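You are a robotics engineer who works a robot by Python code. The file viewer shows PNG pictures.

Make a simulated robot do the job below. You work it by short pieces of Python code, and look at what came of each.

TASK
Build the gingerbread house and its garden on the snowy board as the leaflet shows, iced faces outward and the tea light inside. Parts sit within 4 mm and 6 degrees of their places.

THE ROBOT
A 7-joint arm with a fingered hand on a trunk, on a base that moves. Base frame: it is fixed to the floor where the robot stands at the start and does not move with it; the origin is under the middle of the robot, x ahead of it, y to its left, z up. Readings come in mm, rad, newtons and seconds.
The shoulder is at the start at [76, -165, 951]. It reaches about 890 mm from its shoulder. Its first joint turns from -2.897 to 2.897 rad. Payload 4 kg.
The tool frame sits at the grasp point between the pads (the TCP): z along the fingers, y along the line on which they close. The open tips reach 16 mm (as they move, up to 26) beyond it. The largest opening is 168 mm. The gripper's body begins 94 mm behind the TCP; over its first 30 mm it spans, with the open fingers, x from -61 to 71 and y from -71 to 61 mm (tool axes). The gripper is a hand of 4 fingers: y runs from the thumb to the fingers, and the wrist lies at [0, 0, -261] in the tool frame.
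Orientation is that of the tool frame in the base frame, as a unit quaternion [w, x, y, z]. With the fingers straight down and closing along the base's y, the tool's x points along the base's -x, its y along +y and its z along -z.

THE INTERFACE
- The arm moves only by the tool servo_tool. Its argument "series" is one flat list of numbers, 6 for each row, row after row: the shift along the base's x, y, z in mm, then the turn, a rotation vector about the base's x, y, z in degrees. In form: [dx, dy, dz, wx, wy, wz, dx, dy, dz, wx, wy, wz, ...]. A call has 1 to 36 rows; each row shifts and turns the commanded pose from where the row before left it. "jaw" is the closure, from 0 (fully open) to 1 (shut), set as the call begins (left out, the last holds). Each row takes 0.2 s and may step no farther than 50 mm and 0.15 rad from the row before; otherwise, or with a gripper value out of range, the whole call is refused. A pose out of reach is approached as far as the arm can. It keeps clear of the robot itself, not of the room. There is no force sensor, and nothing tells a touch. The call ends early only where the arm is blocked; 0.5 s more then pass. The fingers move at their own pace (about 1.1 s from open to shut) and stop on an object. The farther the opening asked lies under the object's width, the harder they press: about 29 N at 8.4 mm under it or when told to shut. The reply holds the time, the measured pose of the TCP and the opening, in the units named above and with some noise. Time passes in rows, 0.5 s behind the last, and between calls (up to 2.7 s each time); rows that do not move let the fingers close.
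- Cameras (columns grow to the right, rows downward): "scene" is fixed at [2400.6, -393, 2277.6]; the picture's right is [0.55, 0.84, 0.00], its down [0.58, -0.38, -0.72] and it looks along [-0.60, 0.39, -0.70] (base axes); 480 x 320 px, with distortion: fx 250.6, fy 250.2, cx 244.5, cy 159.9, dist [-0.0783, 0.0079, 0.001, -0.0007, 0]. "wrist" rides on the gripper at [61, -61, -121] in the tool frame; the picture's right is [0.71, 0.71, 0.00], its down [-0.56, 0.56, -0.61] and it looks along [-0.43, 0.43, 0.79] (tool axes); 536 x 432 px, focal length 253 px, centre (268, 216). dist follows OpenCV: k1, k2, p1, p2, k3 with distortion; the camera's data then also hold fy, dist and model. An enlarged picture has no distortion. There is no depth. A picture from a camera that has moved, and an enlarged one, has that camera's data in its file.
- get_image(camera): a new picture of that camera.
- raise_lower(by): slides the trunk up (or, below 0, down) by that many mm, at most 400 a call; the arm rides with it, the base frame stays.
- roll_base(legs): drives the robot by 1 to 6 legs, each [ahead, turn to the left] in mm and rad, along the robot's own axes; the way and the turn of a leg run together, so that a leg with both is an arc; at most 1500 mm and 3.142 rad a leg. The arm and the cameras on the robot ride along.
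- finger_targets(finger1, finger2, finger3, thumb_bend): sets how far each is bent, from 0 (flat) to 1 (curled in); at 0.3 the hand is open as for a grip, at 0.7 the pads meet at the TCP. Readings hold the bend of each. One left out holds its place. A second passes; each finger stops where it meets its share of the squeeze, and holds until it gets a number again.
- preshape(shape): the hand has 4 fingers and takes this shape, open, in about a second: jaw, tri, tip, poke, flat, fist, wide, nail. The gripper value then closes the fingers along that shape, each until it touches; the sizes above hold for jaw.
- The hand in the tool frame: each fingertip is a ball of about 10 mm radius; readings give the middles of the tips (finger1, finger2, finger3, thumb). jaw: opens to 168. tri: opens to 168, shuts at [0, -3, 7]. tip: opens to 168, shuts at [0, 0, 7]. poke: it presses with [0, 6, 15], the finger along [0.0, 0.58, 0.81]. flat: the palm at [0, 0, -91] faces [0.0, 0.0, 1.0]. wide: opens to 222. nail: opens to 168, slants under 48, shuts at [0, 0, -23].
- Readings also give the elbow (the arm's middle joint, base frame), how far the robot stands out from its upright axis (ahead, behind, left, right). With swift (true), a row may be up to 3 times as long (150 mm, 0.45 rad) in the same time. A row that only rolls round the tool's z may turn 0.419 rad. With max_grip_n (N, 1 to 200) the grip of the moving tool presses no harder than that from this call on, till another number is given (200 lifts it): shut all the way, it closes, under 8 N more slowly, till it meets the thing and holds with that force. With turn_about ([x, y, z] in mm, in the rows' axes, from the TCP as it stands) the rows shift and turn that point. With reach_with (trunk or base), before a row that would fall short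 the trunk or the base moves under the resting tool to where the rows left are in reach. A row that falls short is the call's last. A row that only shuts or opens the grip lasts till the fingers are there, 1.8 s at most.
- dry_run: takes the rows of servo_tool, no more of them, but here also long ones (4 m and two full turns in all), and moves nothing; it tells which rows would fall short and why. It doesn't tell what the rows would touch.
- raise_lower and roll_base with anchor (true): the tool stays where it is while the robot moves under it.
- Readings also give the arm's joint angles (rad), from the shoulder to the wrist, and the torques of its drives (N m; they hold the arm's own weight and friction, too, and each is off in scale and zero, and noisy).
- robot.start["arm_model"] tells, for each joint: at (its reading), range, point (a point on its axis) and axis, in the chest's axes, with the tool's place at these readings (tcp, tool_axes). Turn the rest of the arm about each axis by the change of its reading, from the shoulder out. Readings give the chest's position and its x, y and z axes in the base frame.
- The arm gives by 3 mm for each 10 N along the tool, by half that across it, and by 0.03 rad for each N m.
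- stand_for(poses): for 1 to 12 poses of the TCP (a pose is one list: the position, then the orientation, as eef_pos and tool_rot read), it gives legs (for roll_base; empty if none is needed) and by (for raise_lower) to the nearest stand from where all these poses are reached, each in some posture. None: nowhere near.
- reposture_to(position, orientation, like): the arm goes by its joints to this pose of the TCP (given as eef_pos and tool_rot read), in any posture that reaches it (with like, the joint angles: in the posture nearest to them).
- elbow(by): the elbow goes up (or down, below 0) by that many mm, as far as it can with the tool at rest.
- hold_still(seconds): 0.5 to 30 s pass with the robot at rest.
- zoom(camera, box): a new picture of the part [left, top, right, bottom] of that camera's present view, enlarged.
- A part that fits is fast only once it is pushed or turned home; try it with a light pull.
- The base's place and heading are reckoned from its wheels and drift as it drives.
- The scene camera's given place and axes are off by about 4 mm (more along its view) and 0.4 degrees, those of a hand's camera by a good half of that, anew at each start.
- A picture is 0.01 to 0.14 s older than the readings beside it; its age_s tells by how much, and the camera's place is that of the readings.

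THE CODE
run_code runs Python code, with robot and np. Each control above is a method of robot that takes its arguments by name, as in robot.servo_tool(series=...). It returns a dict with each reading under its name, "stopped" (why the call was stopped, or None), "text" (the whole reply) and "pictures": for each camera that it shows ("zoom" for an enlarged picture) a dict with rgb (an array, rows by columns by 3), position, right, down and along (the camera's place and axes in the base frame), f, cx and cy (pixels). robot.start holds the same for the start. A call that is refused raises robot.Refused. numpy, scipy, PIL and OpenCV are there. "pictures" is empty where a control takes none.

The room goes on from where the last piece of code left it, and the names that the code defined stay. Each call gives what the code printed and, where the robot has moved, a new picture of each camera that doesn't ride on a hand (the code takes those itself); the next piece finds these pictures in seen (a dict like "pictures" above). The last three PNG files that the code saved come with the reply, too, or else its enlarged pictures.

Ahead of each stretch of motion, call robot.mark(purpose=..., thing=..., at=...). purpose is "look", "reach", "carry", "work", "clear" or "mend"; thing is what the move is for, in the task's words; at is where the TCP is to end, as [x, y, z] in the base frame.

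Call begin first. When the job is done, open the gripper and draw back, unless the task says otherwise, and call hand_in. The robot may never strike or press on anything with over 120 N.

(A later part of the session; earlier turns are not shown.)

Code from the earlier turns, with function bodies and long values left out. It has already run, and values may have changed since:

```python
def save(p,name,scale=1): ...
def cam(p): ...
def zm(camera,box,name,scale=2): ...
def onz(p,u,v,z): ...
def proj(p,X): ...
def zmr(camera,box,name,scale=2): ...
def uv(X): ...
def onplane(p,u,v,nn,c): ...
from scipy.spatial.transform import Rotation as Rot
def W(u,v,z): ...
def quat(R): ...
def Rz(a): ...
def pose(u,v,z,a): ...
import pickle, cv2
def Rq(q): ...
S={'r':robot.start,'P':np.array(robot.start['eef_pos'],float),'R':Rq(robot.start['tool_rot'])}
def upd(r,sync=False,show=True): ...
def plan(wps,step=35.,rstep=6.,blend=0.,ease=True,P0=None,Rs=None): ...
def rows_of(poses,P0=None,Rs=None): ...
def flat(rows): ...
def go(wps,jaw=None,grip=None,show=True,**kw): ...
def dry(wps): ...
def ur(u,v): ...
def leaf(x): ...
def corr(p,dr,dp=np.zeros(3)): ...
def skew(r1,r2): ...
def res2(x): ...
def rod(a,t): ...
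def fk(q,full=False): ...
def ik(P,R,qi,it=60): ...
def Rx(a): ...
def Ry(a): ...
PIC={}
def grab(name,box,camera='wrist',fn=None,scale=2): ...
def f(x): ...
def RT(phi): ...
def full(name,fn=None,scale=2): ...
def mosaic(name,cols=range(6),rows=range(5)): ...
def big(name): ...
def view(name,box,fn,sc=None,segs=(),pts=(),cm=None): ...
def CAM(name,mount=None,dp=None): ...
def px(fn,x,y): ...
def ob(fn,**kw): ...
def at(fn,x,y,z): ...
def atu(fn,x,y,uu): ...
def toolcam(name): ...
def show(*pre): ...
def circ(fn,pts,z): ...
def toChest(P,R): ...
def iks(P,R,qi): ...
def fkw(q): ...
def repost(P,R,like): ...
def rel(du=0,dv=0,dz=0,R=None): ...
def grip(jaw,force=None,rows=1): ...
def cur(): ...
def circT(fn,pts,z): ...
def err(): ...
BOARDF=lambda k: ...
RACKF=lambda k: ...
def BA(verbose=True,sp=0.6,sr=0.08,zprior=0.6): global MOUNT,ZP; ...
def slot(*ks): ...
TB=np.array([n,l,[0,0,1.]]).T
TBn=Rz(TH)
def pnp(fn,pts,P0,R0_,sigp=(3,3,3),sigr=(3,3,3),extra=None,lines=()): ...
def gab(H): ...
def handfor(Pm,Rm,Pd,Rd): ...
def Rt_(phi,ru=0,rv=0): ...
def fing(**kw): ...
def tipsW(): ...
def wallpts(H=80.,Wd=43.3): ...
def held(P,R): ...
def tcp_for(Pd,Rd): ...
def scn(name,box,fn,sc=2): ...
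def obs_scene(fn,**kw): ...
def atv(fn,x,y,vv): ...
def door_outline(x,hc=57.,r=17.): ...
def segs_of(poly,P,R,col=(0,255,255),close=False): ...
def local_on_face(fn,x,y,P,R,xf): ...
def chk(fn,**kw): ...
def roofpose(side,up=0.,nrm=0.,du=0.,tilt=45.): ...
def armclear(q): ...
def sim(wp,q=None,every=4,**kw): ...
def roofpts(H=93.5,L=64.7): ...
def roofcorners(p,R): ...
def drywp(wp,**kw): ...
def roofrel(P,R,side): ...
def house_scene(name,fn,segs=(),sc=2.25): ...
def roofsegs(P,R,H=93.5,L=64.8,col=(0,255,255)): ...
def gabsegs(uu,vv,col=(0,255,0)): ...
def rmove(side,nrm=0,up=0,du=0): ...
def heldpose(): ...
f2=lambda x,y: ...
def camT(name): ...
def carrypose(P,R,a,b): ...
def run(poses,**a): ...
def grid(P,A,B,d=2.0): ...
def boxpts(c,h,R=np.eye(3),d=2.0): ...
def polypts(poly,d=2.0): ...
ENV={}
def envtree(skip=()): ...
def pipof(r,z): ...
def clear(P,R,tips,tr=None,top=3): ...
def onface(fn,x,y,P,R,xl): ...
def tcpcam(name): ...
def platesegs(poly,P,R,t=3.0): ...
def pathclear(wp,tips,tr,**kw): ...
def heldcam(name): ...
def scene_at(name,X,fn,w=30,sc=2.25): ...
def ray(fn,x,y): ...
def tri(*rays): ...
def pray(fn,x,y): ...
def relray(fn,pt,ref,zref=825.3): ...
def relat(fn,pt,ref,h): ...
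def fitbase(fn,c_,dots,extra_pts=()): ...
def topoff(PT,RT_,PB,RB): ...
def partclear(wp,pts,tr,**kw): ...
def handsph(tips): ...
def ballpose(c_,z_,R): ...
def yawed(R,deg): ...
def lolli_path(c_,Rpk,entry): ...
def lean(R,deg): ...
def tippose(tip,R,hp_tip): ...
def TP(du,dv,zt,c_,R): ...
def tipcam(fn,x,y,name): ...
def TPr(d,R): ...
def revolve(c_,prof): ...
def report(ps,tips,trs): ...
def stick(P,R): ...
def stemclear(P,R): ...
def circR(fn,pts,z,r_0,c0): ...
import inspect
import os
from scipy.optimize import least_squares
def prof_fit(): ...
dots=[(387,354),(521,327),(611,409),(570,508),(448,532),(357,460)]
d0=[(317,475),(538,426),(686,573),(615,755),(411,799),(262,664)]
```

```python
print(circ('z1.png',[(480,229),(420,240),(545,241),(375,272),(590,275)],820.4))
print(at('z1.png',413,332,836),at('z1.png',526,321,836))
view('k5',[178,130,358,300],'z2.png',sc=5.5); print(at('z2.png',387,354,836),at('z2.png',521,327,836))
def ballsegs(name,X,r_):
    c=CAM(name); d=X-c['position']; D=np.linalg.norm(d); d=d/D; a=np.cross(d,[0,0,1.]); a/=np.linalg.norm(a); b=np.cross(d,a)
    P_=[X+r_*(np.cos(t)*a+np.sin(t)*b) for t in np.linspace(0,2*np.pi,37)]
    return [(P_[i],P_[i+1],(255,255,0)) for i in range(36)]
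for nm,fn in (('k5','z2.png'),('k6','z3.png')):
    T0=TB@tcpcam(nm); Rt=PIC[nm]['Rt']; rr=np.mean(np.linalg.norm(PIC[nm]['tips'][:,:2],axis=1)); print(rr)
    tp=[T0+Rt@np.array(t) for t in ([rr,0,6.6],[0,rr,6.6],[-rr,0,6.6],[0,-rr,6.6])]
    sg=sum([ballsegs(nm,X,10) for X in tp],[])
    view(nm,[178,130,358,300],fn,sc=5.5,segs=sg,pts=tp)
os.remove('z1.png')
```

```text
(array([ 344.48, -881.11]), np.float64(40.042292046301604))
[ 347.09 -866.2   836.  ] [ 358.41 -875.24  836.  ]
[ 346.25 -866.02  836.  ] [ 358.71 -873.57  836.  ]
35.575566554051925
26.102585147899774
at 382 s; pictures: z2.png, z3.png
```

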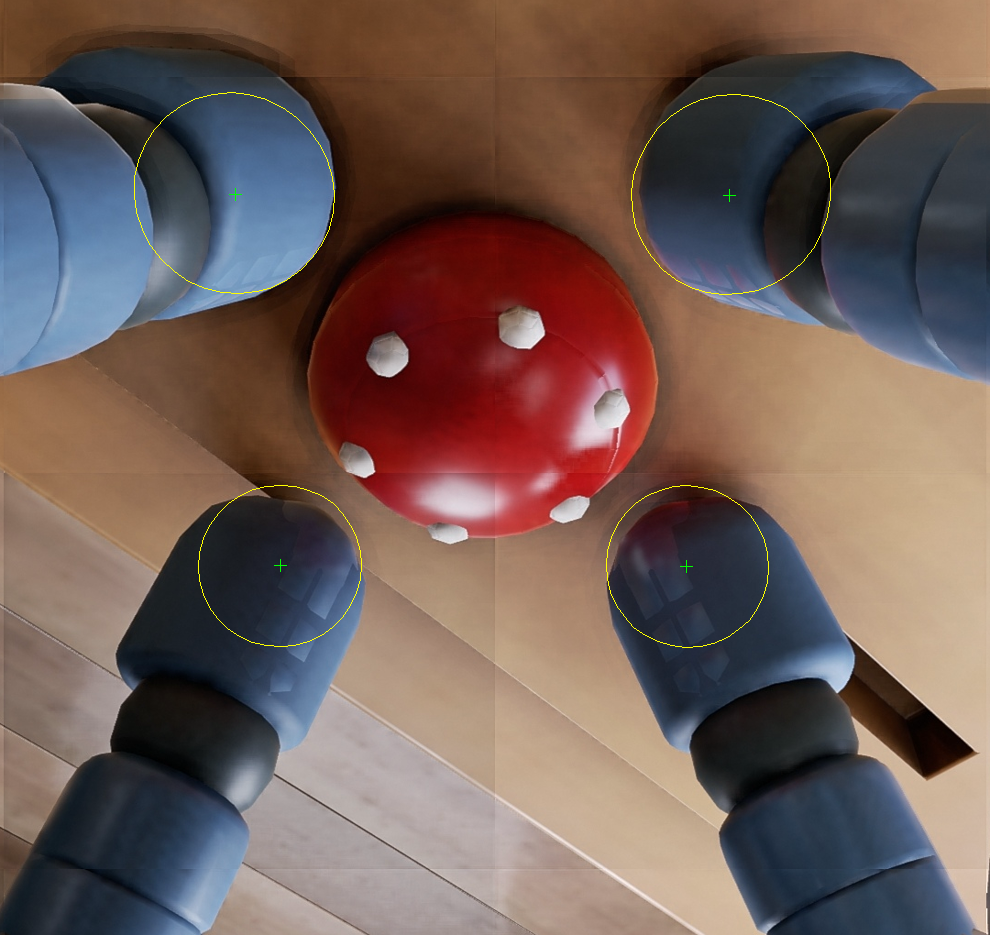

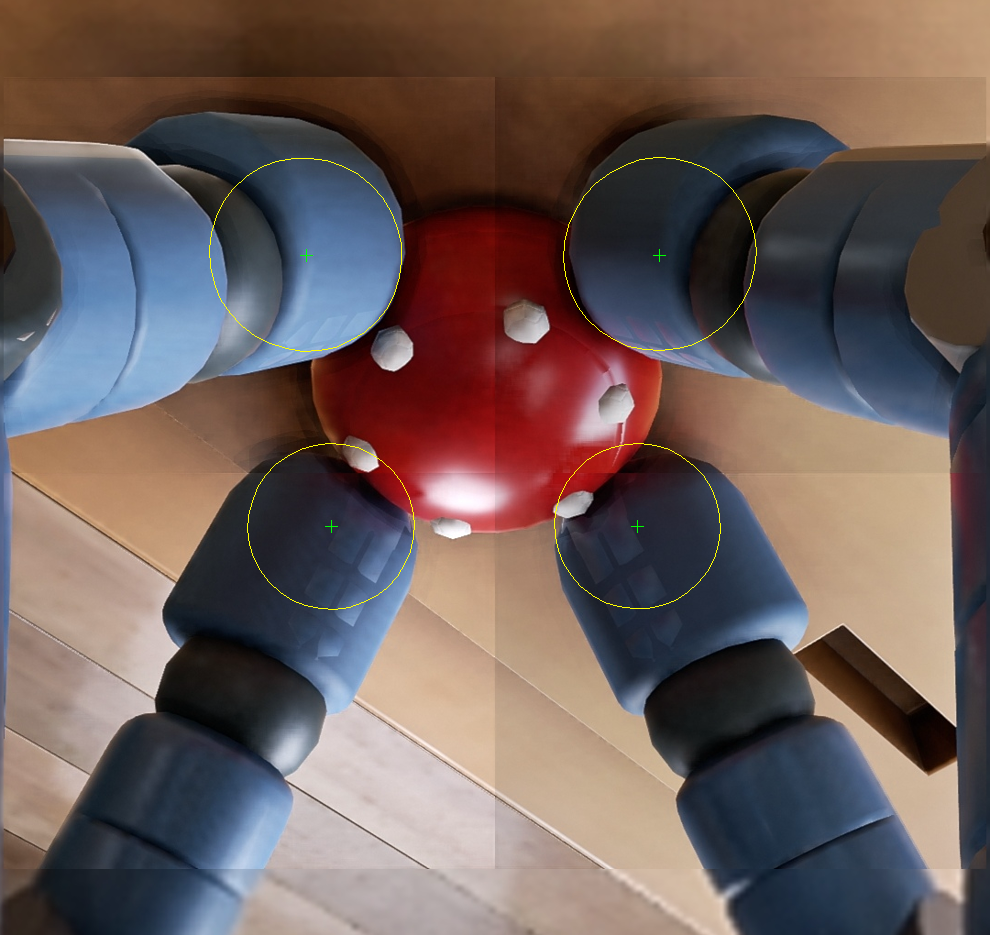

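```python
for k in PIC:
    if 'tips' in PIC[k] and np.abs(PIC[k]['tips'][0,0])>60: print(k,PIC[k]['tips'].round().tolist())
print({k:(v if k!='pictures' else None) for k,v in robot.start.items() if k not in('arm_model',)})
```

```text
b0 [[94.0, -1.0, 7.0], [0.0, 93.0, 7.0], [-94.0, -1.0, 7.0], [0.0, -94.0, 7.0]]
d0 [[124.0, 0.0, -13.0], [0.0, 31.0, 7.0], [-124.0, 1.0, -12.0], [0.0, -31.0, 7.0]]
d1 [[124.0, 0.0, -13.0], [-1.0, 26.0, 7.0], [-125.0, -0.0, -12.0], [0.0, -26.0, 7.0]]
d2 [[111.0, 0.0, -3.0], [1.0, 10.0, 6.0], [-111.0, 0.0, -3.0], [-0.0, -11.0, 6.0]]
e0 [[99.0, 0.0, 5.0], [1.0, 10.0, 6.0], [-98.0, 1.0, 5.0], [-0.0, -11.0, 6.0]]
e1 [[99.0, 0.0, 5.0], [1.0, 10.0, 6.0], [-98.0, 1.0, 5.0], [-0.0, -11.0, 6.0]]
e2 [[99.0, 0.0, 5.0], [1.0, 10.0, 6.0], [-98.0, 1.0, 5.0], [-0.0, -11.0, 6.0]]
e3 [[99.0, 0.0, 5.0], [1.0, 10.0, 6.0], [-98.0, 1.0, 5.0], [-0.0, -11.0, 6.0]]
e4 [[124.0, 0.0, -12.0], [0.0, 24.0, 7.0], [-123.0, 1.0, -12.0], [1.0, -24.0, 6.0]]
f0 [[124.0, 0.0, -12.0], [-0.0, 26.0, 7.0], [-123.0, -0.0, -13.0], [0.0, -25.0, 6.0]]
f1 [[98.0, 0.0, 5.0], [-0.0, 9.0, 6.0], [-97.0, 1.0, 4.0], [0.0, -11.0, 6.0]]
f2 [[98.0, 0.0, 5.0], [-0.0, 9.0, 6.0], [-97.0, 1.0, 4.0], [0.0, -11.0, 6.0]]
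f3 [[98.0, 0.0, 5.0], [-0.0, 9.0, 6.0], [-97.0, 1.0, 4.0], [0.0, -11.0, 6.0]]
f4 [[122.0, -0.0, -11.0], [0.0, 24.0, 6.0], [-124.0, -1.0, -12.0], [-0.0, -24.0, 7.0]]
g0 [[130.0, -0.0, -19.0], [0.0, 24.0, 6.0], [-126.0, -0.0, -15.0], [-0.0, -24.0, 7.0]]
g1 [[130.0, 0.0, -19.0], [1.0, 15.0, 5.0], [-126.0, -0.0, -15.0], [-0.0, -7.0, 5.0]]
h0 [[112.0, -0.0, -3.0], [-0.0, 16.0, 6.0], [-126.0, -0.0, -15.0], [-1.0, -6.0, 5.0]]
h1 [[109.0, 0.0, -1.0], [-0.0, 16.0, 6.0], [-126.0, -0.0, -15.0], [-1.0, -6.0, 5.0]]
h2 [[109.0, 0.0, -1.0], [-0.0, 16.0, 6.0], [-126.0, -0.0, -15.0], [-1.0, -6.0, 5.0]]
h3 [[123.0, -0.0, -12.0], [0.0, 23.0, 6.0], [-124.0, 0.0, -14.0], [1.0, -23.0, 7.0]]
i0 [[123.0, 1.0, -12.0], [-0.0, 24.0, 6.0], [-124.0, 0.0, -14.0], [-0.0, -25.0, 6.0]]
j0 [[97.0, -1.0, 6.0], [-0.0, 12.0, 6.0], [-97.0, 1.0, 5.0], [0.0, -8.0, 6.0]]
j1 [[97.0, -1.0, 6.0], [-0.0, 12.0, 6.0], [-97.0, 1.0, 5.0], [0.0, -8.0, 6.0]]
j2 [[97.0, -1.0, 6.0], [-0.0, 12.0, 6.0], [-97.0, 1.0, 5.0], [0.0, -8.0, 6.0]]
j3 [[97.0, -1.0, 6.0], [-0.0, 12.0, 6.0], [-97.0, 1.0, 5.0], [0.0, -8.0, 6.0]]
j4 [[97.0, -1.0, 6.0], [-0.0, 12.0, 6.0], [-97.0, 1.0, 5.0], [0.0, -8.0, 6.0]]
j5 [[97.0, -1.0, 6.0], [-0.0, 12.0, 6.0], [-97.0, 1.0, 5.0], [0.0, -8.0, 6.0]]
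k1 [[94.0, -0.0, 5.0], [-1.0, 35.0, 6.0], [-98.0, -0.0, 4.0], [0.0, -35.0, 7.0]]
k2 [[94.0, -0.0, 5.0], [0.0, 26.0, 11.0], [-79.0, -0.0, 7.0], [0.0, -12.0, 7.0]]
k3 [[113.0, -0.0, -4.0], [-0.0, 26.0, 6.0], [-113.0, 1.0, -4.0], [-0.0, -21.0, 6.0]]
k4 [[97.0, -0.0, 5.0], [-0.0, 26.0, 6.0], [-96.0, 0.0, 4.0], [-0.0, -21.0, 6.0]]
l0 [[97.0, -0.0, 5.0], [0.0, 25.0, 6.0], [-96.0, 0.0, 4.0], [-0.0, -22.0, 6.0]]
l1 [[97.0, -0.0, 5.0], [0.0, 25.0, 6.0], [-96.0, 0.0, 4.0], [-0.0, -22.0, 6.0]]
l2 [[97.0, -0.0, 5.0], [0.0, 25.0, 6.0], [-96.0, 0.0, 4.0], [-0.0, -22.0, 6.0]]
l3 [[97.0, -0.0, 5.0], [-0.0, 38.0, 6.0], [-96.0, 0.0, 4.0], [-0.0, -39.0, 6.0]]
m0 [[124.0, -0.0, -13.0], [-0.0, 26.0, 6.0], [-125.0, 0.0, -13.0], [0.0, -26.0, 7.0]]
n0 [[96.0, 1.0, 5.0], [0.0, 10.0, 6.0], [-98.0, 0.0, 5.0], [-0.0, -9.0, 6.0]]
n1 [[96.0, 1.0, 5.0], [0.0, 10.0, 6.0], [-98.0, 0.0, 5.0], [-0.0, -9.0, 6.0]]
n2 [[96.0, 1.0, 5.0], [0.0, 10.0, 6.0], [-98.0, 0.0, 5.0], [-0.0, -9.0, 6.0]]
n3 [[122.0, 0.0, -11.0], [0.0, 23.0, 6.0], [-123.0, 0.0, -11.0], [-0.0, -22.0, 7.0]]
o0 [[124.0, 0.0, -12.0], [0.0, 85.0, 7.0], [-124.0, 0.0, -12.0], [0.0, -87.0, 8.0]]
o1 [[124.0, 0.0, -12.0], [0.0, 85.0, 7.0], [-124.0, 0.0, -12.0], [0.0, -87.0, 8.0]]
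o2 [[112.0, -0.0, -3.0], [0.0, 70.0, 7.0], [-112.0, -0.0, -4.0], [0.0, -72.0, 7.0]]
o3 [[98.0, 0.0, 4.0], [0.0, 71.0, 7.0], [-98.0, -0.0, 5.0], [0.0, -72.0, 7.0]]
o4 [[98.0, 0.0, 4.0], [0.0, 71.0, 7.0], [-98.0, -0.0, 5.0], [0.0, -72.0, 7.0]]
o5 [[98.0, 0.0, 4.0], [0.0, 71.0, 7.0], [-98.0, -0.0, 5.0], [0.0, -72.0, 7.0]]
o6 [[122.0, 0.0, -11.0], [-0.0, 86.0, 6.0], [-122.0, 0.0, -10.0], [0.0, -86.0, 6.0]]
r0 [[124.0, 0.0, -13.0], [-0.0, 86.0, 6.0], [-125.0, -0.0, -12.0], [0.0, -86.0, 6.0]]
r1 [[123.0, 1.0, -13.0], [0.0, 26.0, 5.0], [-123.0, 0.0, -12.0], [0.0, -25.0, 6.0]]
r2 [[125.0, 1.0, -12.0], [0.0, 27.0, 7.0], [-123.0, 0.0, -13.0], [-0.0, -27.0, 6.0]]
r3 [[114.0, -0.0, -5.0], [-0.0, 13.0, 6.0], [-114.0, 0.0, -4.0], [-0.0, -16.0, 6.0]]
r4 [[97.0, -0.0, 5.0], [-0.0, 13.0, 6.0], [-100.0, 0.0, 4.0], [-1.0, -17.0, 5.0]]
r5 [[97.0, -0.0, 5.0], [-0.0, 13.0, 6.0], [-100.0, 0.0, 4.0], [-1.0, -17.0, 5.0]]
r6 [[123.0, 0.0, -12.0], [0.0, 30.0, 7.0], [-123.0, -0.0, -12.0], [0.0, -28.0, 6.0]]
{'stopped': None, 'text': 'time: 0.0\neef_pos: [270.6, -381.5, 1069.5]\ntool_rot: [0.0, 0.0, 1.0, 0.0]\ngripper_width: 168.2\nshape: jaw\nbend: [0.3, 0.3, 0.3, 0.3]\nfingertips: [[93.4, -0.2, 7.0], [-0.4, 92.5, 6.3], [-92.4, -0.1, 7.1], [0.7, -93.0, 7.3]]\njoint angles: [1.471, -0.522, -0.099, 1.67, -0.442, 1.571, -2.08]\njoint torques: [-0.22, -0.12, -7.21, -6.06, -0.05, 0.01, 0.04]\nelbow: [83.0, -170.4, 1294.6]\ntrunk travel left (down, up): [-514.0, 76.0]\nrobot x, y, heading: [2.3, 2.4, 0.0]\nstands out: [375.0, 255.0, 267.0, 487.0]\nchest position: [-0.1, 0.7, 1029.8]\nchest axes: [[1.0, 0.0, 0.0], [0.0, 1.0, 0.0001], [0.0, -0.0001, 1.0]]', 'time': 0.0, 'eef_pos': [270.6, -381.5, 1069.5], 'tool_rot': [0.0, 0.0, 1.0, 0.0], 'gripper_width': 168.2, 'shape': 'jaw', 'bend': [0.3, 0.3, 0.3, 0.3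], 'fingertips': [[93.4, -0.2, 7.0], [-0.4, 92.5, 6.3], [-92.4, -0.1, 7.1], [0.7, -93.0, 7.3]], 'joint angles': [1.471, -0.522, -0.099, 1.67, -0.442, 1.571, -2.08], 'joint torques': [-0.22, -0.12, -7.21, -6.06, -0.05, 0.01, 0.04], 'elbow': [83.0, -170.4, 1294.6], 'trunk travel left (down, up)': [-514.0, 76.0], 'robot x, y, heading': [2.3, 2.4, 0.0], 'stands out': [375.0, 255.0, 267.0, 487.0], 'chest position': [-0.1, 0.7, 1029.8], 'chest axes': [[1.0, 0.0, 0.0], [0.0, 1.0, 0.0001], [0.0, -0.0001, 1.0]], 'pictures': None}
at 382 s; pictures: none, as the robot has not moved
```

```python
robot.mark(purpose='mend',thing='mushroom cap',at=list(map(float,W(346,-881.5,835.5))))
R_=S['R']
go([(W(346.0,-881.6,866),R_,6),(W(346.0,-881.6,843),R_,9),(W(346.0,-881.6,835.0),R_,4)],jaw=1-45/168)
mosaic('k8',cols=range(2,4),rows=range(2,4))
view('k8',[178,130,358,300],'z1.png',sc=5.5)
print(tcpcam('k8'),cur(),uv(S['P']),S['r']['fingertips'],S['r']['joint torques'])
```

```text
t 384.1 pos [641.0, -695.5, 838.8] err [-0.61  0.9   3.8 ] rot err [-0.09 -0.13  0.45] w 46.0 stop None q [0.007, 1.51, 0.623, 1.822, -0.003, 0.693, 0.061] trunk [-585.0, 5.0]
[ 343.76 -880.72  836.45] [ 345.64 -880.25  838.8 ] [ 345.89 -881.31  835.  ] [[31.3, 0.1, 7.1], [0.1, 31.9, 6.9], [-31.9, 0.1, 6.4], [0.4, -32.3, 6.5]] [-0.53, 0.6, -11.1, -3.12, -0.04, -0.41, 0.03]
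at 384 s; pictures: scene, z1.png
```

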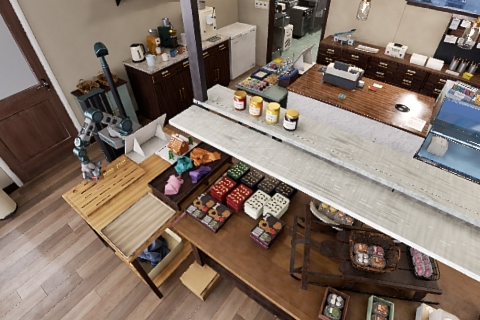

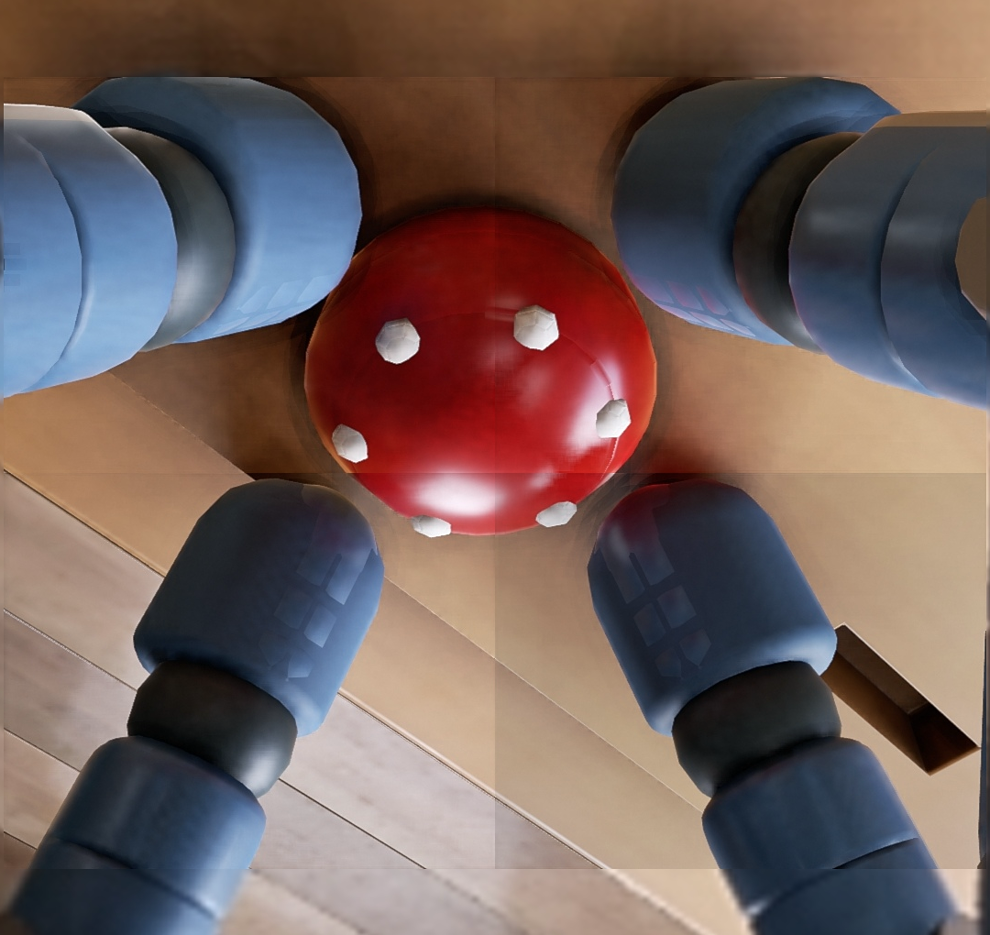

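```python
def relpose(a,b,masks,z=820.4):
    A=cv2.cvtColor(np.asarray(PIC[a]['rgb']).astype(np.uint8),cv2.COLOR_RGB2GRAY); B=cv2.cvtColor(np.asarray(PIC[b]['rgb']).astype(np.uint8),cv2.COLOR_RGB2GRAY)
    m=np.zeros_like(A)
    for (l_,t_,r_,b_) in masks: m[t_:b_,l_:r_]=255
    p=cv2.goodFeaturesToTrack(A,40,0.08,6,mask=m); q_,st,er=cv2.calcOpticalFlowPyrLK(A,B,p,None,winSize=(15,15),maxLevel=2)
    p=p[st[:,0]==1,0]+0.5; q_=q_[st[:,0]==1,0]+0.5; c=CAM(a); X=[onz(c,x,y,z) for x,y in p]
    def res(x):
        c2=dict(c); c2['position']=c['position']+x[:3]; Q=Rot.from_rotvec(x[3:],degrees=True).as_matrix()
        for k in ('right','down','along'): c2[k]=Q@c[k]
        return np.r_[np.ravel([proj(c2,Xi)-qi for Xi,qi in zip(X,q_)]),x[3:]*0.3]
    s=least_squares(res,np.zeros(6),loss='soft_l1',f_scale=0.2); T0=TB@tcpcam(a); Q=Rot.from_rotvec(s.x[3:],degrees=True).as_matrix()
    print(a,b,len(p),'cam shift',uv(s.x[:3]).round(2),'rot',s.x[3:].round(2),'tcp shift',uv(s.x[:3]+(Q-np.eye(3))@(T0-c['position'])).round(2),'res',np.median(np.abs(s.fun)).round(2))
    return p
view('k8',[0,0,536,432],'z2.png',sc=2)
mk=[(0,0,536,125),(480,125,536,260)]
for a,b in (('k5','k6'),('k5','k8'),('k6','k8')): p=relpose(a,b,mk)
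print(p.round())
```

```text
k5 k6 14 cam shift [-1.21 -0.8   0.32] rot [ 0.14 -0.1   0.09] tcp shift [-0.81 -0.69  0.06] res 0.1
k5 k8 14 cam shift [-3.32 -1.55 -0.73] rot [ 0.33 -0.61  0.17] tcp shift [-1.66 -1.54 -1.58] res 0.18
k6 k8 12 cam shift [-0.51 -0.85 -0.35] rot [-0.03  0.11  0.09] tcp shift [-0.65 -0.92 -0.24] res 0.09
[[502. 138.]
 [520. 182.]
 [514. 130.]
 [530. 178.]
 [480.  34.]
 [244.  10.]
 [464.  44.]
 [298.  32.]
 [296.  72.]
 [264.  30.]
 [282.  54.]
 [280.  12.]]
at 384 s; pictures: z2.png
```

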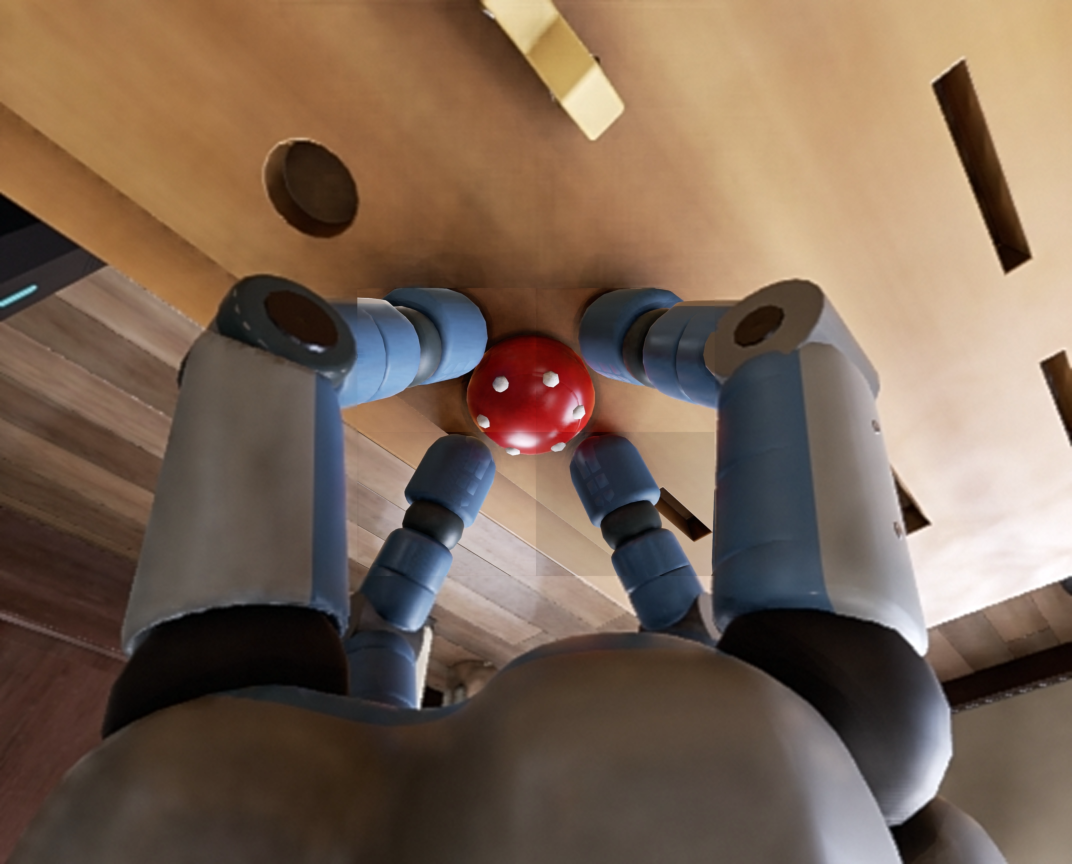

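```python
grip(1.0,3.5)
mosaic('k9',cols=range(2,4),rows=range(2,4))
view('k9',[178,130,358,300],'z1.png',sc=5.5)
print(tcpcam('k9'),cur(),uv(S['P']),S['r']['joint torques'])
```

```text
t 384.9 pos [641.9, -696.0, 837.1] err [0.29 0.4  2.1 ] rot err [-0.09 -0.13  0.45] w 35.6 stop None q [0.007, 1.51, 0.621, 1.82, -0.002, 0.695, 0.061] trunk [-585.0, 5.0]
   tips [[27.3, 0.8, 7.1], [0.5, 26.5, 7.3], [-26.4, -0.8, 7.6], [0.4, -28.8, 6.7]] [0.61, 0.62, 0.61, 0.61]
[ 345.42 -881.15  838.15] [ 346.3  -881.04  837.1 ] [ 345.89 -881.31  835.  ] [-0.07, -0.15, -10.5, -3.02, 0.22, -0.05, 0.09]
at 385 s; pictures: scene, z1.png
```

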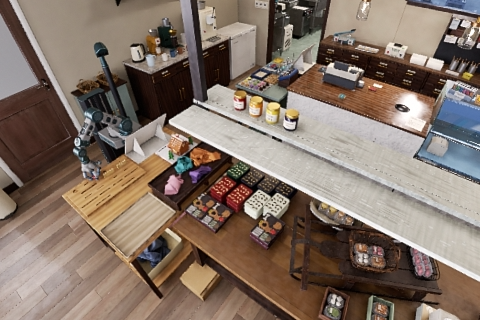

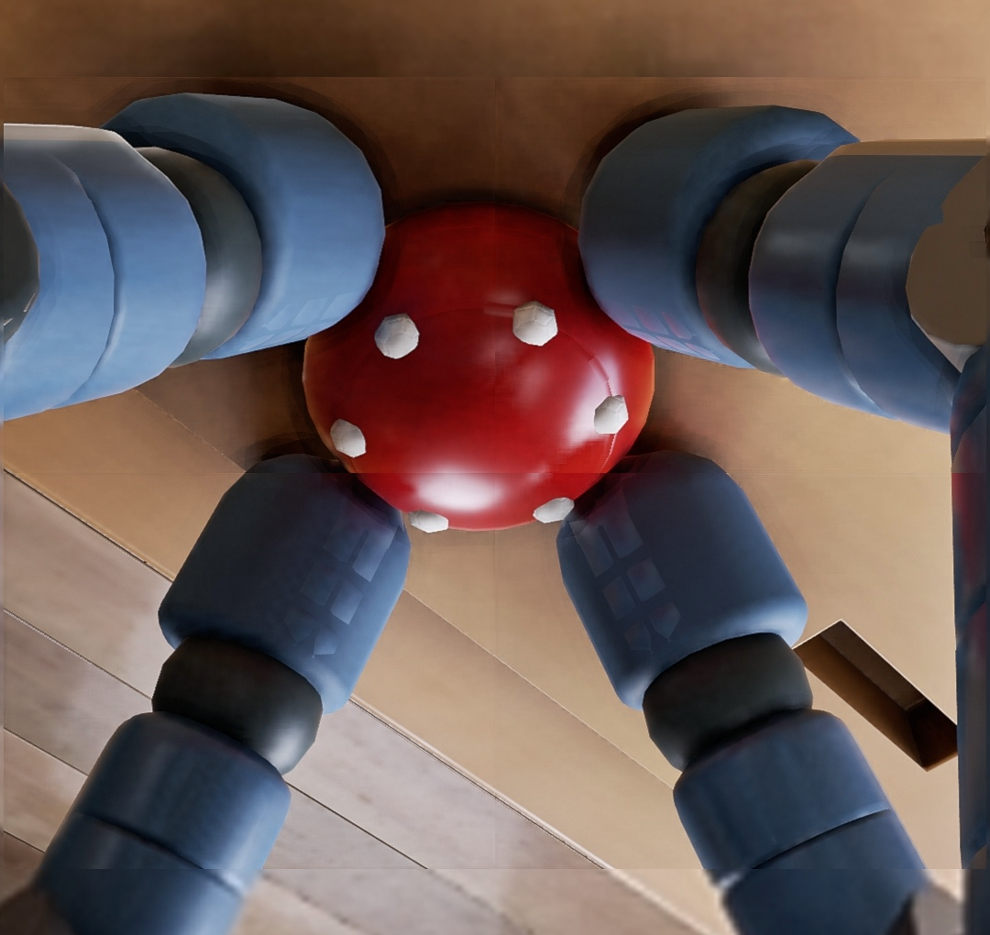

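```python
robot.mark(purpose='carry',thing='mushroom cap',at=list(map(float,W(591.7,-143.6,863))))
go([rel(0,0,8.5)+(4,)])
mosaic('ka',cols=range(2,4),rows=range(2,4))
view('ka',[178,130,358,300],'z1.png',sc=5.5)
print(tcpcam('ka'),cur(),uv(S['P']),S['r']['fingertips'],S['r']['joint torques'])
```

```text
t 386.2 pos [642.6, -695.3, 844.0] err [0.99 1.1  0.5 ] rot err [-0.11 -0.02  0.33] w 34.4 stop None q [0.005, 1.51, 0.602, 1.826, 0.0, 0.71, 0.063] trunk [-585.0, 5.0]
[ 344.9  -880.28  842.74] [ 347.2  -880.64  844.  ] [ 345.89 -881.31  843.5 ] [[21.4, 0.0, 5.5], [-0.3, 21.0, 5.0], [-23.5, -0.1, 5.3], [0.0, -24.4, 6.5]] [-0.14, -0.03, -13.54, -4.64, -0.03, 0.13, 0.08]
at 386 s; pictures: scene, z1.png
```

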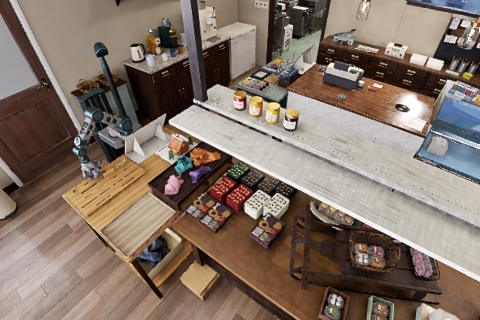

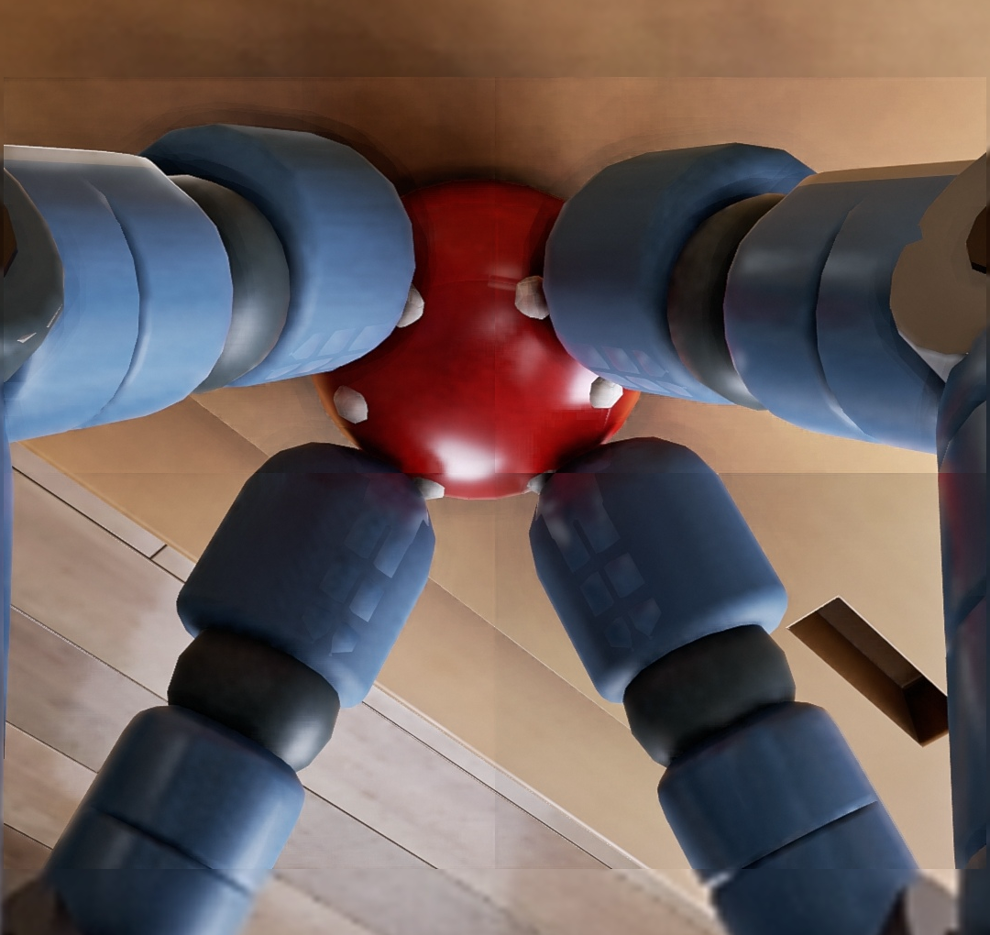

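```python
robot.mark(purpose='mend',thing='mushroom cap',at=list(map(float,W(346,-881.5,884))))
go([(W(346.0,-881.6,884),S['R'],14)],jaw=1-60/168)
r=robot.preshape(shape='nail'); upd(r); print(r['fingertips'],r['bend'],r['gripper_width'])
grip(1-48/168,5)
mosaic('kb')
view('kb',[0,0,536,432],'z1.png',sc=2)
print(tcpcam('kb'),cur(),uv(S['P'])); print(S['r']['text'])
```

```text
t 387.6 pos [642.1, -695.9, 883.6] err [ 0.49  0.5  -0.4 ] rot err [-0.11 -0.02  0.45] w 59.8 stop None q [0.012, 1.503, 0.508, 1.817, 0.0, 0.813, 0.063] trunk [-585.0, 5.0]
t 388.5 pos [641.9, -695.8, 883.5] err [ 0.29  0.6  -0.5 ] rot err [-0.09 -0.13  0.33] w 167.4 stop None q [0.012, 1.501, 0.51, 1.817, 0.0, 0.813, 0.063] trunk [-585.0, 5.0]
[[117.5, -0.3, -8.4], [0.0, 92.4, 8.0], [-119.5, -0.2, -7.8], [0.3, -92.2, 6.8]] [0.1, 0.31, 0.1, 0.3] 167.4
t 391.0 pos [642.0, -695.8, 883.4] err [ 0.39  0.6  -0.6 ] rot err [-0.09 -0.13  0.33] w 48.3 stop None q [0.012, 1.501, 0.51, 1.817, 0.0, 0.813, 0.063] trunk [-585.0, 5.0]
   tips [[120.4, 0.2, -8.8], [0.0, 31.7, -19.1], [-119.5, -0.2, -7.8], [0.5, -32.7, -21.8]] [0.08, 0.64, 0.09, 0.45]
[ 346.15 -881.04  881.65] [ 346.46 -880.89  883.4 ] [ 345.89 -881.31  884.  ]
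time: 391.0
eef_pos: [642.0, -695.8, 883.4]
tool_rot: [0.001, 0.982, 0.187, 0.001]
gripper_width: 48.3
shape: nail
bend: [0.08, 0.64, 0.09, 0.45]
fingertips: [[120.4, 0.2, -8.8], [0.0, 31.7, -19.1], [-119.5, -0.2, -7.8], [0.5, -32.7, -21.8]]
joint angles: [0.012, 1.501, 0.51, 1.817, 0.0, 0.813, 0.063]
joint torques: [-0.32, -0.08, -13.38, -4.94, -0.06, 0.05, 0.09]
elbow: [544.0, -483.2, 1314.6]
joints allow a turn about the tool's z of: [2.793, -2.967]
trunk travel left (down, up): [-585.0, 5.0]
robot x, y, heading: [264.2, -423.9, 0.386]
stands out: [381.0, 255.0, 267.0, 491.0]
chest position: [264.9, -422.1, 1100.8]
chest axes: [[0.9281, 0.3722, 0.0], [-0.3722, 0.9281, 0.0], [0.0, 0.0, 1.0]]
at 391 s; pictures: scene, z1.png
```

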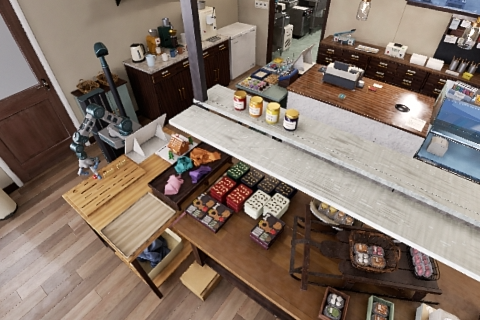

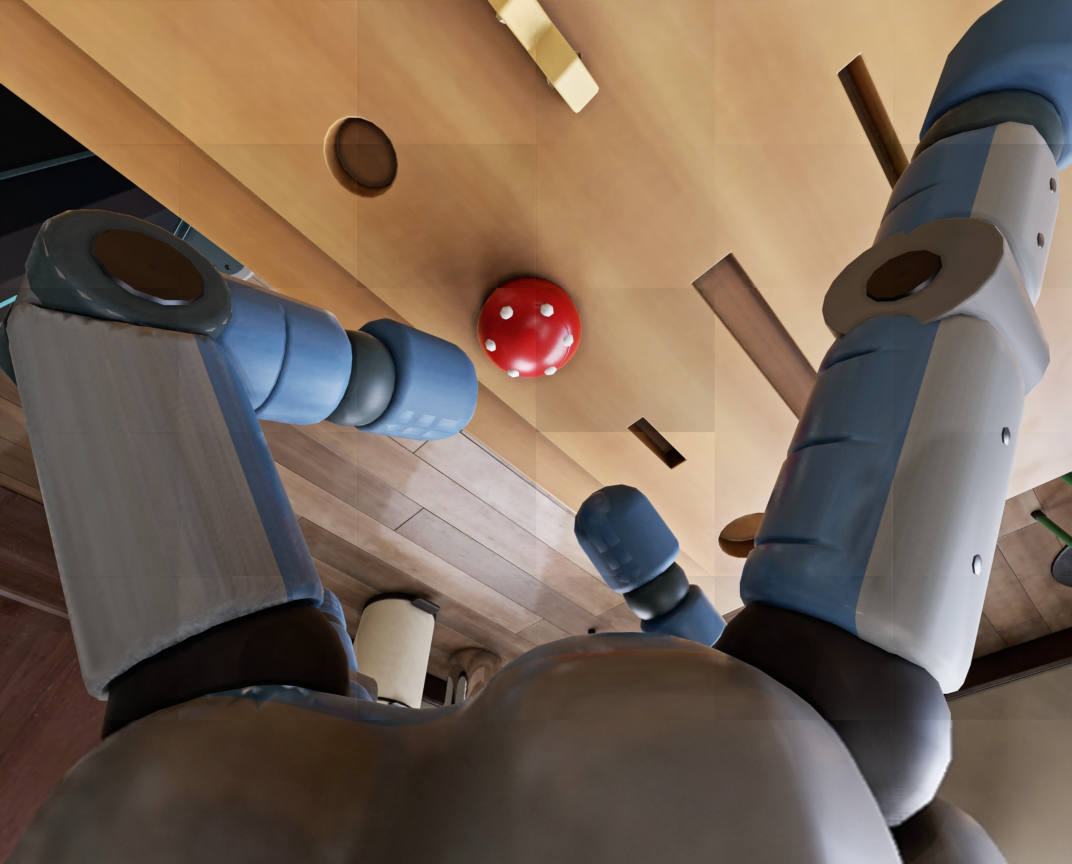

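```python
for k in ENV: print(k,ENV[k].min(0).round(),ENV[k].max(0).round())
tre=envtree(skip=('stem',))
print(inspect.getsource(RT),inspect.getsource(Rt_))
for phi in range(-180,1,5):
    out=[]
    for idle in ((130,-19),(124,-12),(97,5)):
        out.append(clear([591.7,-143.6,841],RT(phi),[idle,(27,-21),idle,(27,-21)],envtree(skip=('stem','board')) if 'trn' not in globals() else trn,2)); 
        if 'trn' not in globals(): trn=envtree(skip=('stem','board'))
    print(phi,*[[(float(a),b,c) for a,b,c in o] for o in out[::2]])
```

```text
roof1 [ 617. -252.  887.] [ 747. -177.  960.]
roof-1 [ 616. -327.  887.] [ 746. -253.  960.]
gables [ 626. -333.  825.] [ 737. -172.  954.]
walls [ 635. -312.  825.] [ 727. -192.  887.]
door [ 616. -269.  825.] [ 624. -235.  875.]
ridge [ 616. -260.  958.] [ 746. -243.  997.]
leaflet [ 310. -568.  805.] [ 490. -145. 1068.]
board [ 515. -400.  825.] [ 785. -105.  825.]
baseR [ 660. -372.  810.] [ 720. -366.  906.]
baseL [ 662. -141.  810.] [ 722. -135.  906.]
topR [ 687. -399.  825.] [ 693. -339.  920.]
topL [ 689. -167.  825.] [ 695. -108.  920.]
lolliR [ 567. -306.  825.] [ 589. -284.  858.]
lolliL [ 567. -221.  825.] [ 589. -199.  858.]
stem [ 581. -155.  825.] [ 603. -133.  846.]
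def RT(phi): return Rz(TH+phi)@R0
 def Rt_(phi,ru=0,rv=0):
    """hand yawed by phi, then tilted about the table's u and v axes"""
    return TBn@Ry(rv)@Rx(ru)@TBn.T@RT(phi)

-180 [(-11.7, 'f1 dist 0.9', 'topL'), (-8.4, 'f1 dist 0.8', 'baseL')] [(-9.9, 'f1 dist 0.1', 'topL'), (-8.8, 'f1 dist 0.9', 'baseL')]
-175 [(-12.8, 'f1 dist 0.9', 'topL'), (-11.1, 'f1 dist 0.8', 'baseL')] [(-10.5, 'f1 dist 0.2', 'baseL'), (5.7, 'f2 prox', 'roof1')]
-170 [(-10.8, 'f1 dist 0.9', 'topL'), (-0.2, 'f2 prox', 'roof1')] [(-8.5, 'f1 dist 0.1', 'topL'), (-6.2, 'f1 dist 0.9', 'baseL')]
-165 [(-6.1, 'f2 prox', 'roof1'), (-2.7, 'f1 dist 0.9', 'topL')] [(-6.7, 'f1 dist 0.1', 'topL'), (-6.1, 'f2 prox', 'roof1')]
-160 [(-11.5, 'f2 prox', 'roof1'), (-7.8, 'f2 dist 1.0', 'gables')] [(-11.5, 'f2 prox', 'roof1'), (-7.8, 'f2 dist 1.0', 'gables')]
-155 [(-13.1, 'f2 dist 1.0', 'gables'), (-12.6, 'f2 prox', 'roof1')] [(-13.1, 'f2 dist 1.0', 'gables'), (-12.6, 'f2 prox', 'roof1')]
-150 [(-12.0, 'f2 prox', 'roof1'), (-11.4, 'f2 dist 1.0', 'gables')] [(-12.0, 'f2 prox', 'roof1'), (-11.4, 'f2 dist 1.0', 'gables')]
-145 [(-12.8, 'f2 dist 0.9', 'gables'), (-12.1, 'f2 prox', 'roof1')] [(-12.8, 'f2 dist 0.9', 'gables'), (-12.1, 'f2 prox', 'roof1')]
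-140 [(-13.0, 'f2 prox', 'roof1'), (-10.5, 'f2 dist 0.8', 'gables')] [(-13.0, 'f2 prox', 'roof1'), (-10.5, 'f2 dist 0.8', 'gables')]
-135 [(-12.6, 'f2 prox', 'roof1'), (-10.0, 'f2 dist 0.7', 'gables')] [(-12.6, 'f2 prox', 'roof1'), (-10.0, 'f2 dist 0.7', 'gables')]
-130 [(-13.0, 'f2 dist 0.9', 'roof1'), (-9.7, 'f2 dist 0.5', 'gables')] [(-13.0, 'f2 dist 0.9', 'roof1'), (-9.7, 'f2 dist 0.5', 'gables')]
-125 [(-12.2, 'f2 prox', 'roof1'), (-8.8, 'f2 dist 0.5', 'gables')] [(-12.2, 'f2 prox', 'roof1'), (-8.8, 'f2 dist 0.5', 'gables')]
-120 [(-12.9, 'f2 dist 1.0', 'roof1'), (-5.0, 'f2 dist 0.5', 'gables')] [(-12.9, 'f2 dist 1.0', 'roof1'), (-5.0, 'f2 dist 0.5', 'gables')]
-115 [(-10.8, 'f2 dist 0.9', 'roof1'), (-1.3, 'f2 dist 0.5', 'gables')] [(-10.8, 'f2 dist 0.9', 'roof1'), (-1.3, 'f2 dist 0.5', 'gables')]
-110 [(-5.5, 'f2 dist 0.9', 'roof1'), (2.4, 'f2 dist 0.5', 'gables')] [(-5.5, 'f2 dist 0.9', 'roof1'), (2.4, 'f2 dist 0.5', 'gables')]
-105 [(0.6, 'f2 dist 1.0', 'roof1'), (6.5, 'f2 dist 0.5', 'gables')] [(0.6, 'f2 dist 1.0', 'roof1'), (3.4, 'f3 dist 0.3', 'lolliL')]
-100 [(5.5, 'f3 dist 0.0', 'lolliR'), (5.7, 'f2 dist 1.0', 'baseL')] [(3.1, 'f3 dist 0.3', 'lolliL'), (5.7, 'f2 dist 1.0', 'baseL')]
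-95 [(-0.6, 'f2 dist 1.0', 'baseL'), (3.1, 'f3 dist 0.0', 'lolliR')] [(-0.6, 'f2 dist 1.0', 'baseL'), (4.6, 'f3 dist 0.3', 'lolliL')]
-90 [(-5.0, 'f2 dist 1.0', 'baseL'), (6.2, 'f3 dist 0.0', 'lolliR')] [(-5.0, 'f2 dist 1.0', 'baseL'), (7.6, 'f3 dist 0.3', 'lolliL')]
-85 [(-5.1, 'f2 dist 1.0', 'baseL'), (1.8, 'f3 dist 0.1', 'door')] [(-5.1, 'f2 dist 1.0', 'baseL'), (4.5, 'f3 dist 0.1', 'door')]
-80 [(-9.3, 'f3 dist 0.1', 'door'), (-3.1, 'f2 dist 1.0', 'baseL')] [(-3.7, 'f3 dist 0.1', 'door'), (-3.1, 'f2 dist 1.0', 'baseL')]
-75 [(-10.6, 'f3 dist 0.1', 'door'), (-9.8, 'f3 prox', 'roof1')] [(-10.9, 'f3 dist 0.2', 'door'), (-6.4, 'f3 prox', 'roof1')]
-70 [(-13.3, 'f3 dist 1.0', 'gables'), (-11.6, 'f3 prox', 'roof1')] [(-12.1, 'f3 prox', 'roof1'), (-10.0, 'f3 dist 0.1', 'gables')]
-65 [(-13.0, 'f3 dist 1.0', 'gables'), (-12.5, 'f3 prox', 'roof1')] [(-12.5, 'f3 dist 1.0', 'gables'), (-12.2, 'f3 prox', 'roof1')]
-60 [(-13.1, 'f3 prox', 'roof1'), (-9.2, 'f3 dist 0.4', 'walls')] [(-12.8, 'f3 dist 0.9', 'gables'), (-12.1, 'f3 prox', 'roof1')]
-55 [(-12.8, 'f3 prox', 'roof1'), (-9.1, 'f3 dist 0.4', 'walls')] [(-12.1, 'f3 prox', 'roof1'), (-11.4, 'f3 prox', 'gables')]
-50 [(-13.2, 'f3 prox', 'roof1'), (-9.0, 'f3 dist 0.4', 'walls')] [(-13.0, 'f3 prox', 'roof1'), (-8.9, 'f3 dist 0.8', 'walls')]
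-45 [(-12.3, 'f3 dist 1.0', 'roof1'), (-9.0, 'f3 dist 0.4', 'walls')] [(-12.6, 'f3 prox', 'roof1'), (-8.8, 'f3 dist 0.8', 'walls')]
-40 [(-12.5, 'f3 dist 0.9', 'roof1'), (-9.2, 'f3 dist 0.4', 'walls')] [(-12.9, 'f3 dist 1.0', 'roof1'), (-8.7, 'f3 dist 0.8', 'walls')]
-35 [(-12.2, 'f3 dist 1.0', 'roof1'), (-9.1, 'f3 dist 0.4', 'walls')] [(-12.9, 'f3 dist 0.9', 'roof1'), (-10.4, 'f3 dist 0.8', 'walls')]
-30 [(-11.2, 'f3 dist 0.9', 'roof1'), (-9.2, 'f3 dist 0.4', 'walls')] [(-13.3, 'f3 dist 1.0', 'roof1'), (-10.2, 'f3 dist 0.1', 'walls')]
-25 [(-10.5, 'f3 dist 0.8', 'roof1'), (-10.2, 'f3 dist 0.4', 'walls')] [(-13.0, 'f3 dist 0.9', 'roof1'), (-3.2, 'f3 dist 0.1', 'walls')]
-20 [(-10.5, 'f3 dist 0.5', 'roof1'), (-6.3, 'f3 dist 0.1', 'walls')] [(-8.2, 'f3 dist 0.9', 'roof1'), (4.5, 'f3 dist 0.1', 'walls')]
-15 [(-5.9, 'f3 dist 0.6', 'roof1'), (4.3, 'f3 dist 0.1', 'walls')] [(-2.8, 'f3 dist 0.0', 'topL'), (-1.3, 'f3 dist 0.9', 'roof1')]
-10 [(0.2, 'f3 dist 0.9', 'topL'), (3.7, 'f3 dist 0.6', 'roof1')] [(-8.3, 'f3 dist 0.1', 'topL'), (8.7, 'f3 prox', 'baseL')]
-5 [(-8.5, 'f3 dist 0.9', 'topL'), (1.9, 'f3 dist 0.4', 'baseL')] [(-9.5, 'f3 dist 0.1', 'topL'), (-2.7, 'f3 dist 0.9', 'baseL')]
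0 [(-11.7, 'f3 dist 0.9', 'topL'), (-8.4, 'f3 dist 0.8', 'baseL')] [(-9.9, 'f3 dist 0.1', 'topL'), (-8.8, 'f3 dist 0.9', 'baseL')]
at 391 s; pictures: none, as the robot has not moved
```

```python
def toolray(name,fn,x,y):
    o,d=pray(fn,x,y); Rt=TBn.T@PIC[name]['Rt']; return Rt.T@(o-tcpcam(name)),Rt.T@d
o,d=toolray('kb','z1.png',148,265)
for x in (10,12,14): print('thumb PIP',o+d*(x-o[0])/d[0])
o,d=toolray('kb','z1.png',905,275)
for y in (-10,-12,-14): print('f1 PIP',o+d*(y-o[1])/d[1])
print(pipof(32.7,-21.8),pipof(120,-8.8))
T0=TB@tcpcam('kb'); Rt=PIC['kb']['Rt']; tp=[T0+Rt@t for t in PIC['kb']['tips']]
sg=sum([ballsegs('kb',X,10) for X in tp[1::2]],[])
view('kb',[160,130,360,320],'z2.png',sc=5,segs=sg,pts=tp[1::2])
```

```text
thumb PIP [ 10.   -82.71 -55.37]
thumb PIP [ 12.   -81.97 -57.86]
thumb PIP [ 14.   -81.23 -60.36]
f1 PIP [ 81.14 -10.   -55.54]
f1 PIP [ 80.48 -12.   -58.08]
f1 PIP [ 79.82 -14.   -60.61]
[ 85.56 -61.32] [ 94.49 -69.67]
at 391 s; pictures: z2.png
```

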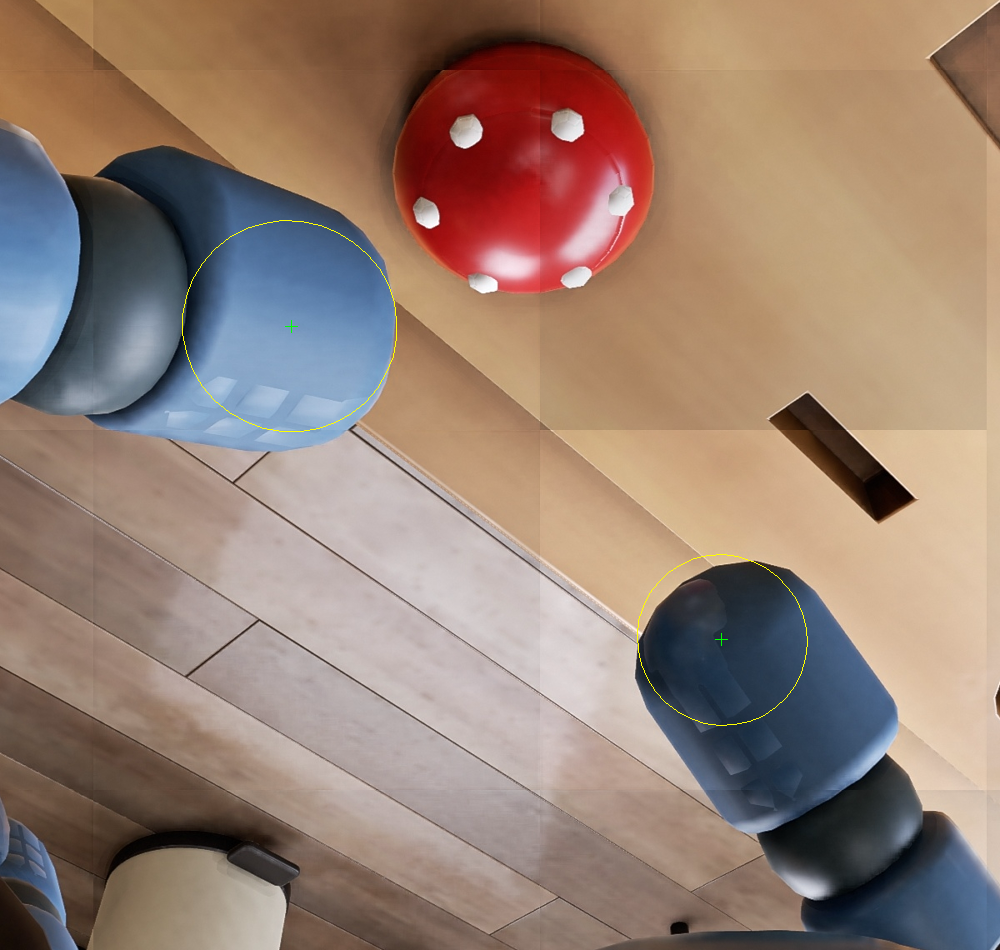

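```python
dots=[(466,131),(567,125),(621,200),(577,277),(483,283),(426,213)]
print(circ('z2.png',dots,836),circ('z2.png',[(394,175),(654,175),(525,65)],828.4),tcpcam('kb'))
Rn=Rt_(-180,0,-7); Rt=TBn.T@Rn; print(Rt.round(2))
Nn=np.array([0,-0.5,-12.]); Mn=np.array([0,-0.5,-20.5])
Pn=np.array([345.8,-881.3,0])-Rt@Nn; Pn[2]=830.6-(Rt@Mn)[2]; print(Pn, Pn+Rt@[120,0,-9], Pn+Rt@[-120,0,-9])
robot.mark(purpose='reach',thing='mushroom cap',at=list(map(float,TB@Pn)))
go([(TB@(Pn+[0,0,28]),Rn,16),(TB@(Pn+[0,0,8]),Rn,10),(TB@Pn,Rn,4)])
mosaic('kc',cols=range(1,5),rows=range(1,5))
view('kc',[178,150,358,320],'z1.png',sc=5.5)
print(tcpcam('kc'),cur(),uv(S['P']),S['r']['fingertips'],S['r']['joint torques']); print(tipsW())
```

```text
(array([ 345.17, -879.23]), np.float64(28.984068810905004)) (array([ 344.38, -880.12]), np.float64(39.92655046338495)) [ 346.15 -881.04  881.65]
[[ 0.99 -0.    0.12]
 [-0.   -1.   -0.  ]
 [ 0.12 -0.   -0.99]]
[ 347.26 -881.8   810.25] [ 465.27 -881.8   833.81] [ 227.06 -881.8   804.56]
t 393.2 pos [642.9, -694.5, 810.2] err [ 0.04  1.63 -0.05] rot err [-0.03 -0.13  0.37] w 47.4 stop None q [0.054, 1.569, 0.668, 1.862, -0.15, 0.609, 0.04] trunk [-585.0, 5.0]
[ 347.38 -879.79  808.86] [ 347.77 -880.    810.2 ] [ 347.15 -881.51  810.25] [[123.9, 0.0, -13.0], [-0.2, 33.9, -23.0], [-124.0, -0.1, -12.1], [-0.8, -33.9, -21.6]] [-0.95, 0.39, -14.11, -4.01, -0.29, -0.03, 0.05]
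[[ 469.09 -879.17  838.44]
 [ 344.95 -913.89  833.04]
 [ 223.25 -880.72  806.86]
 [ 344.09 -846.11  831.49]]
at 393 s; pictures: scene, z1.png
```

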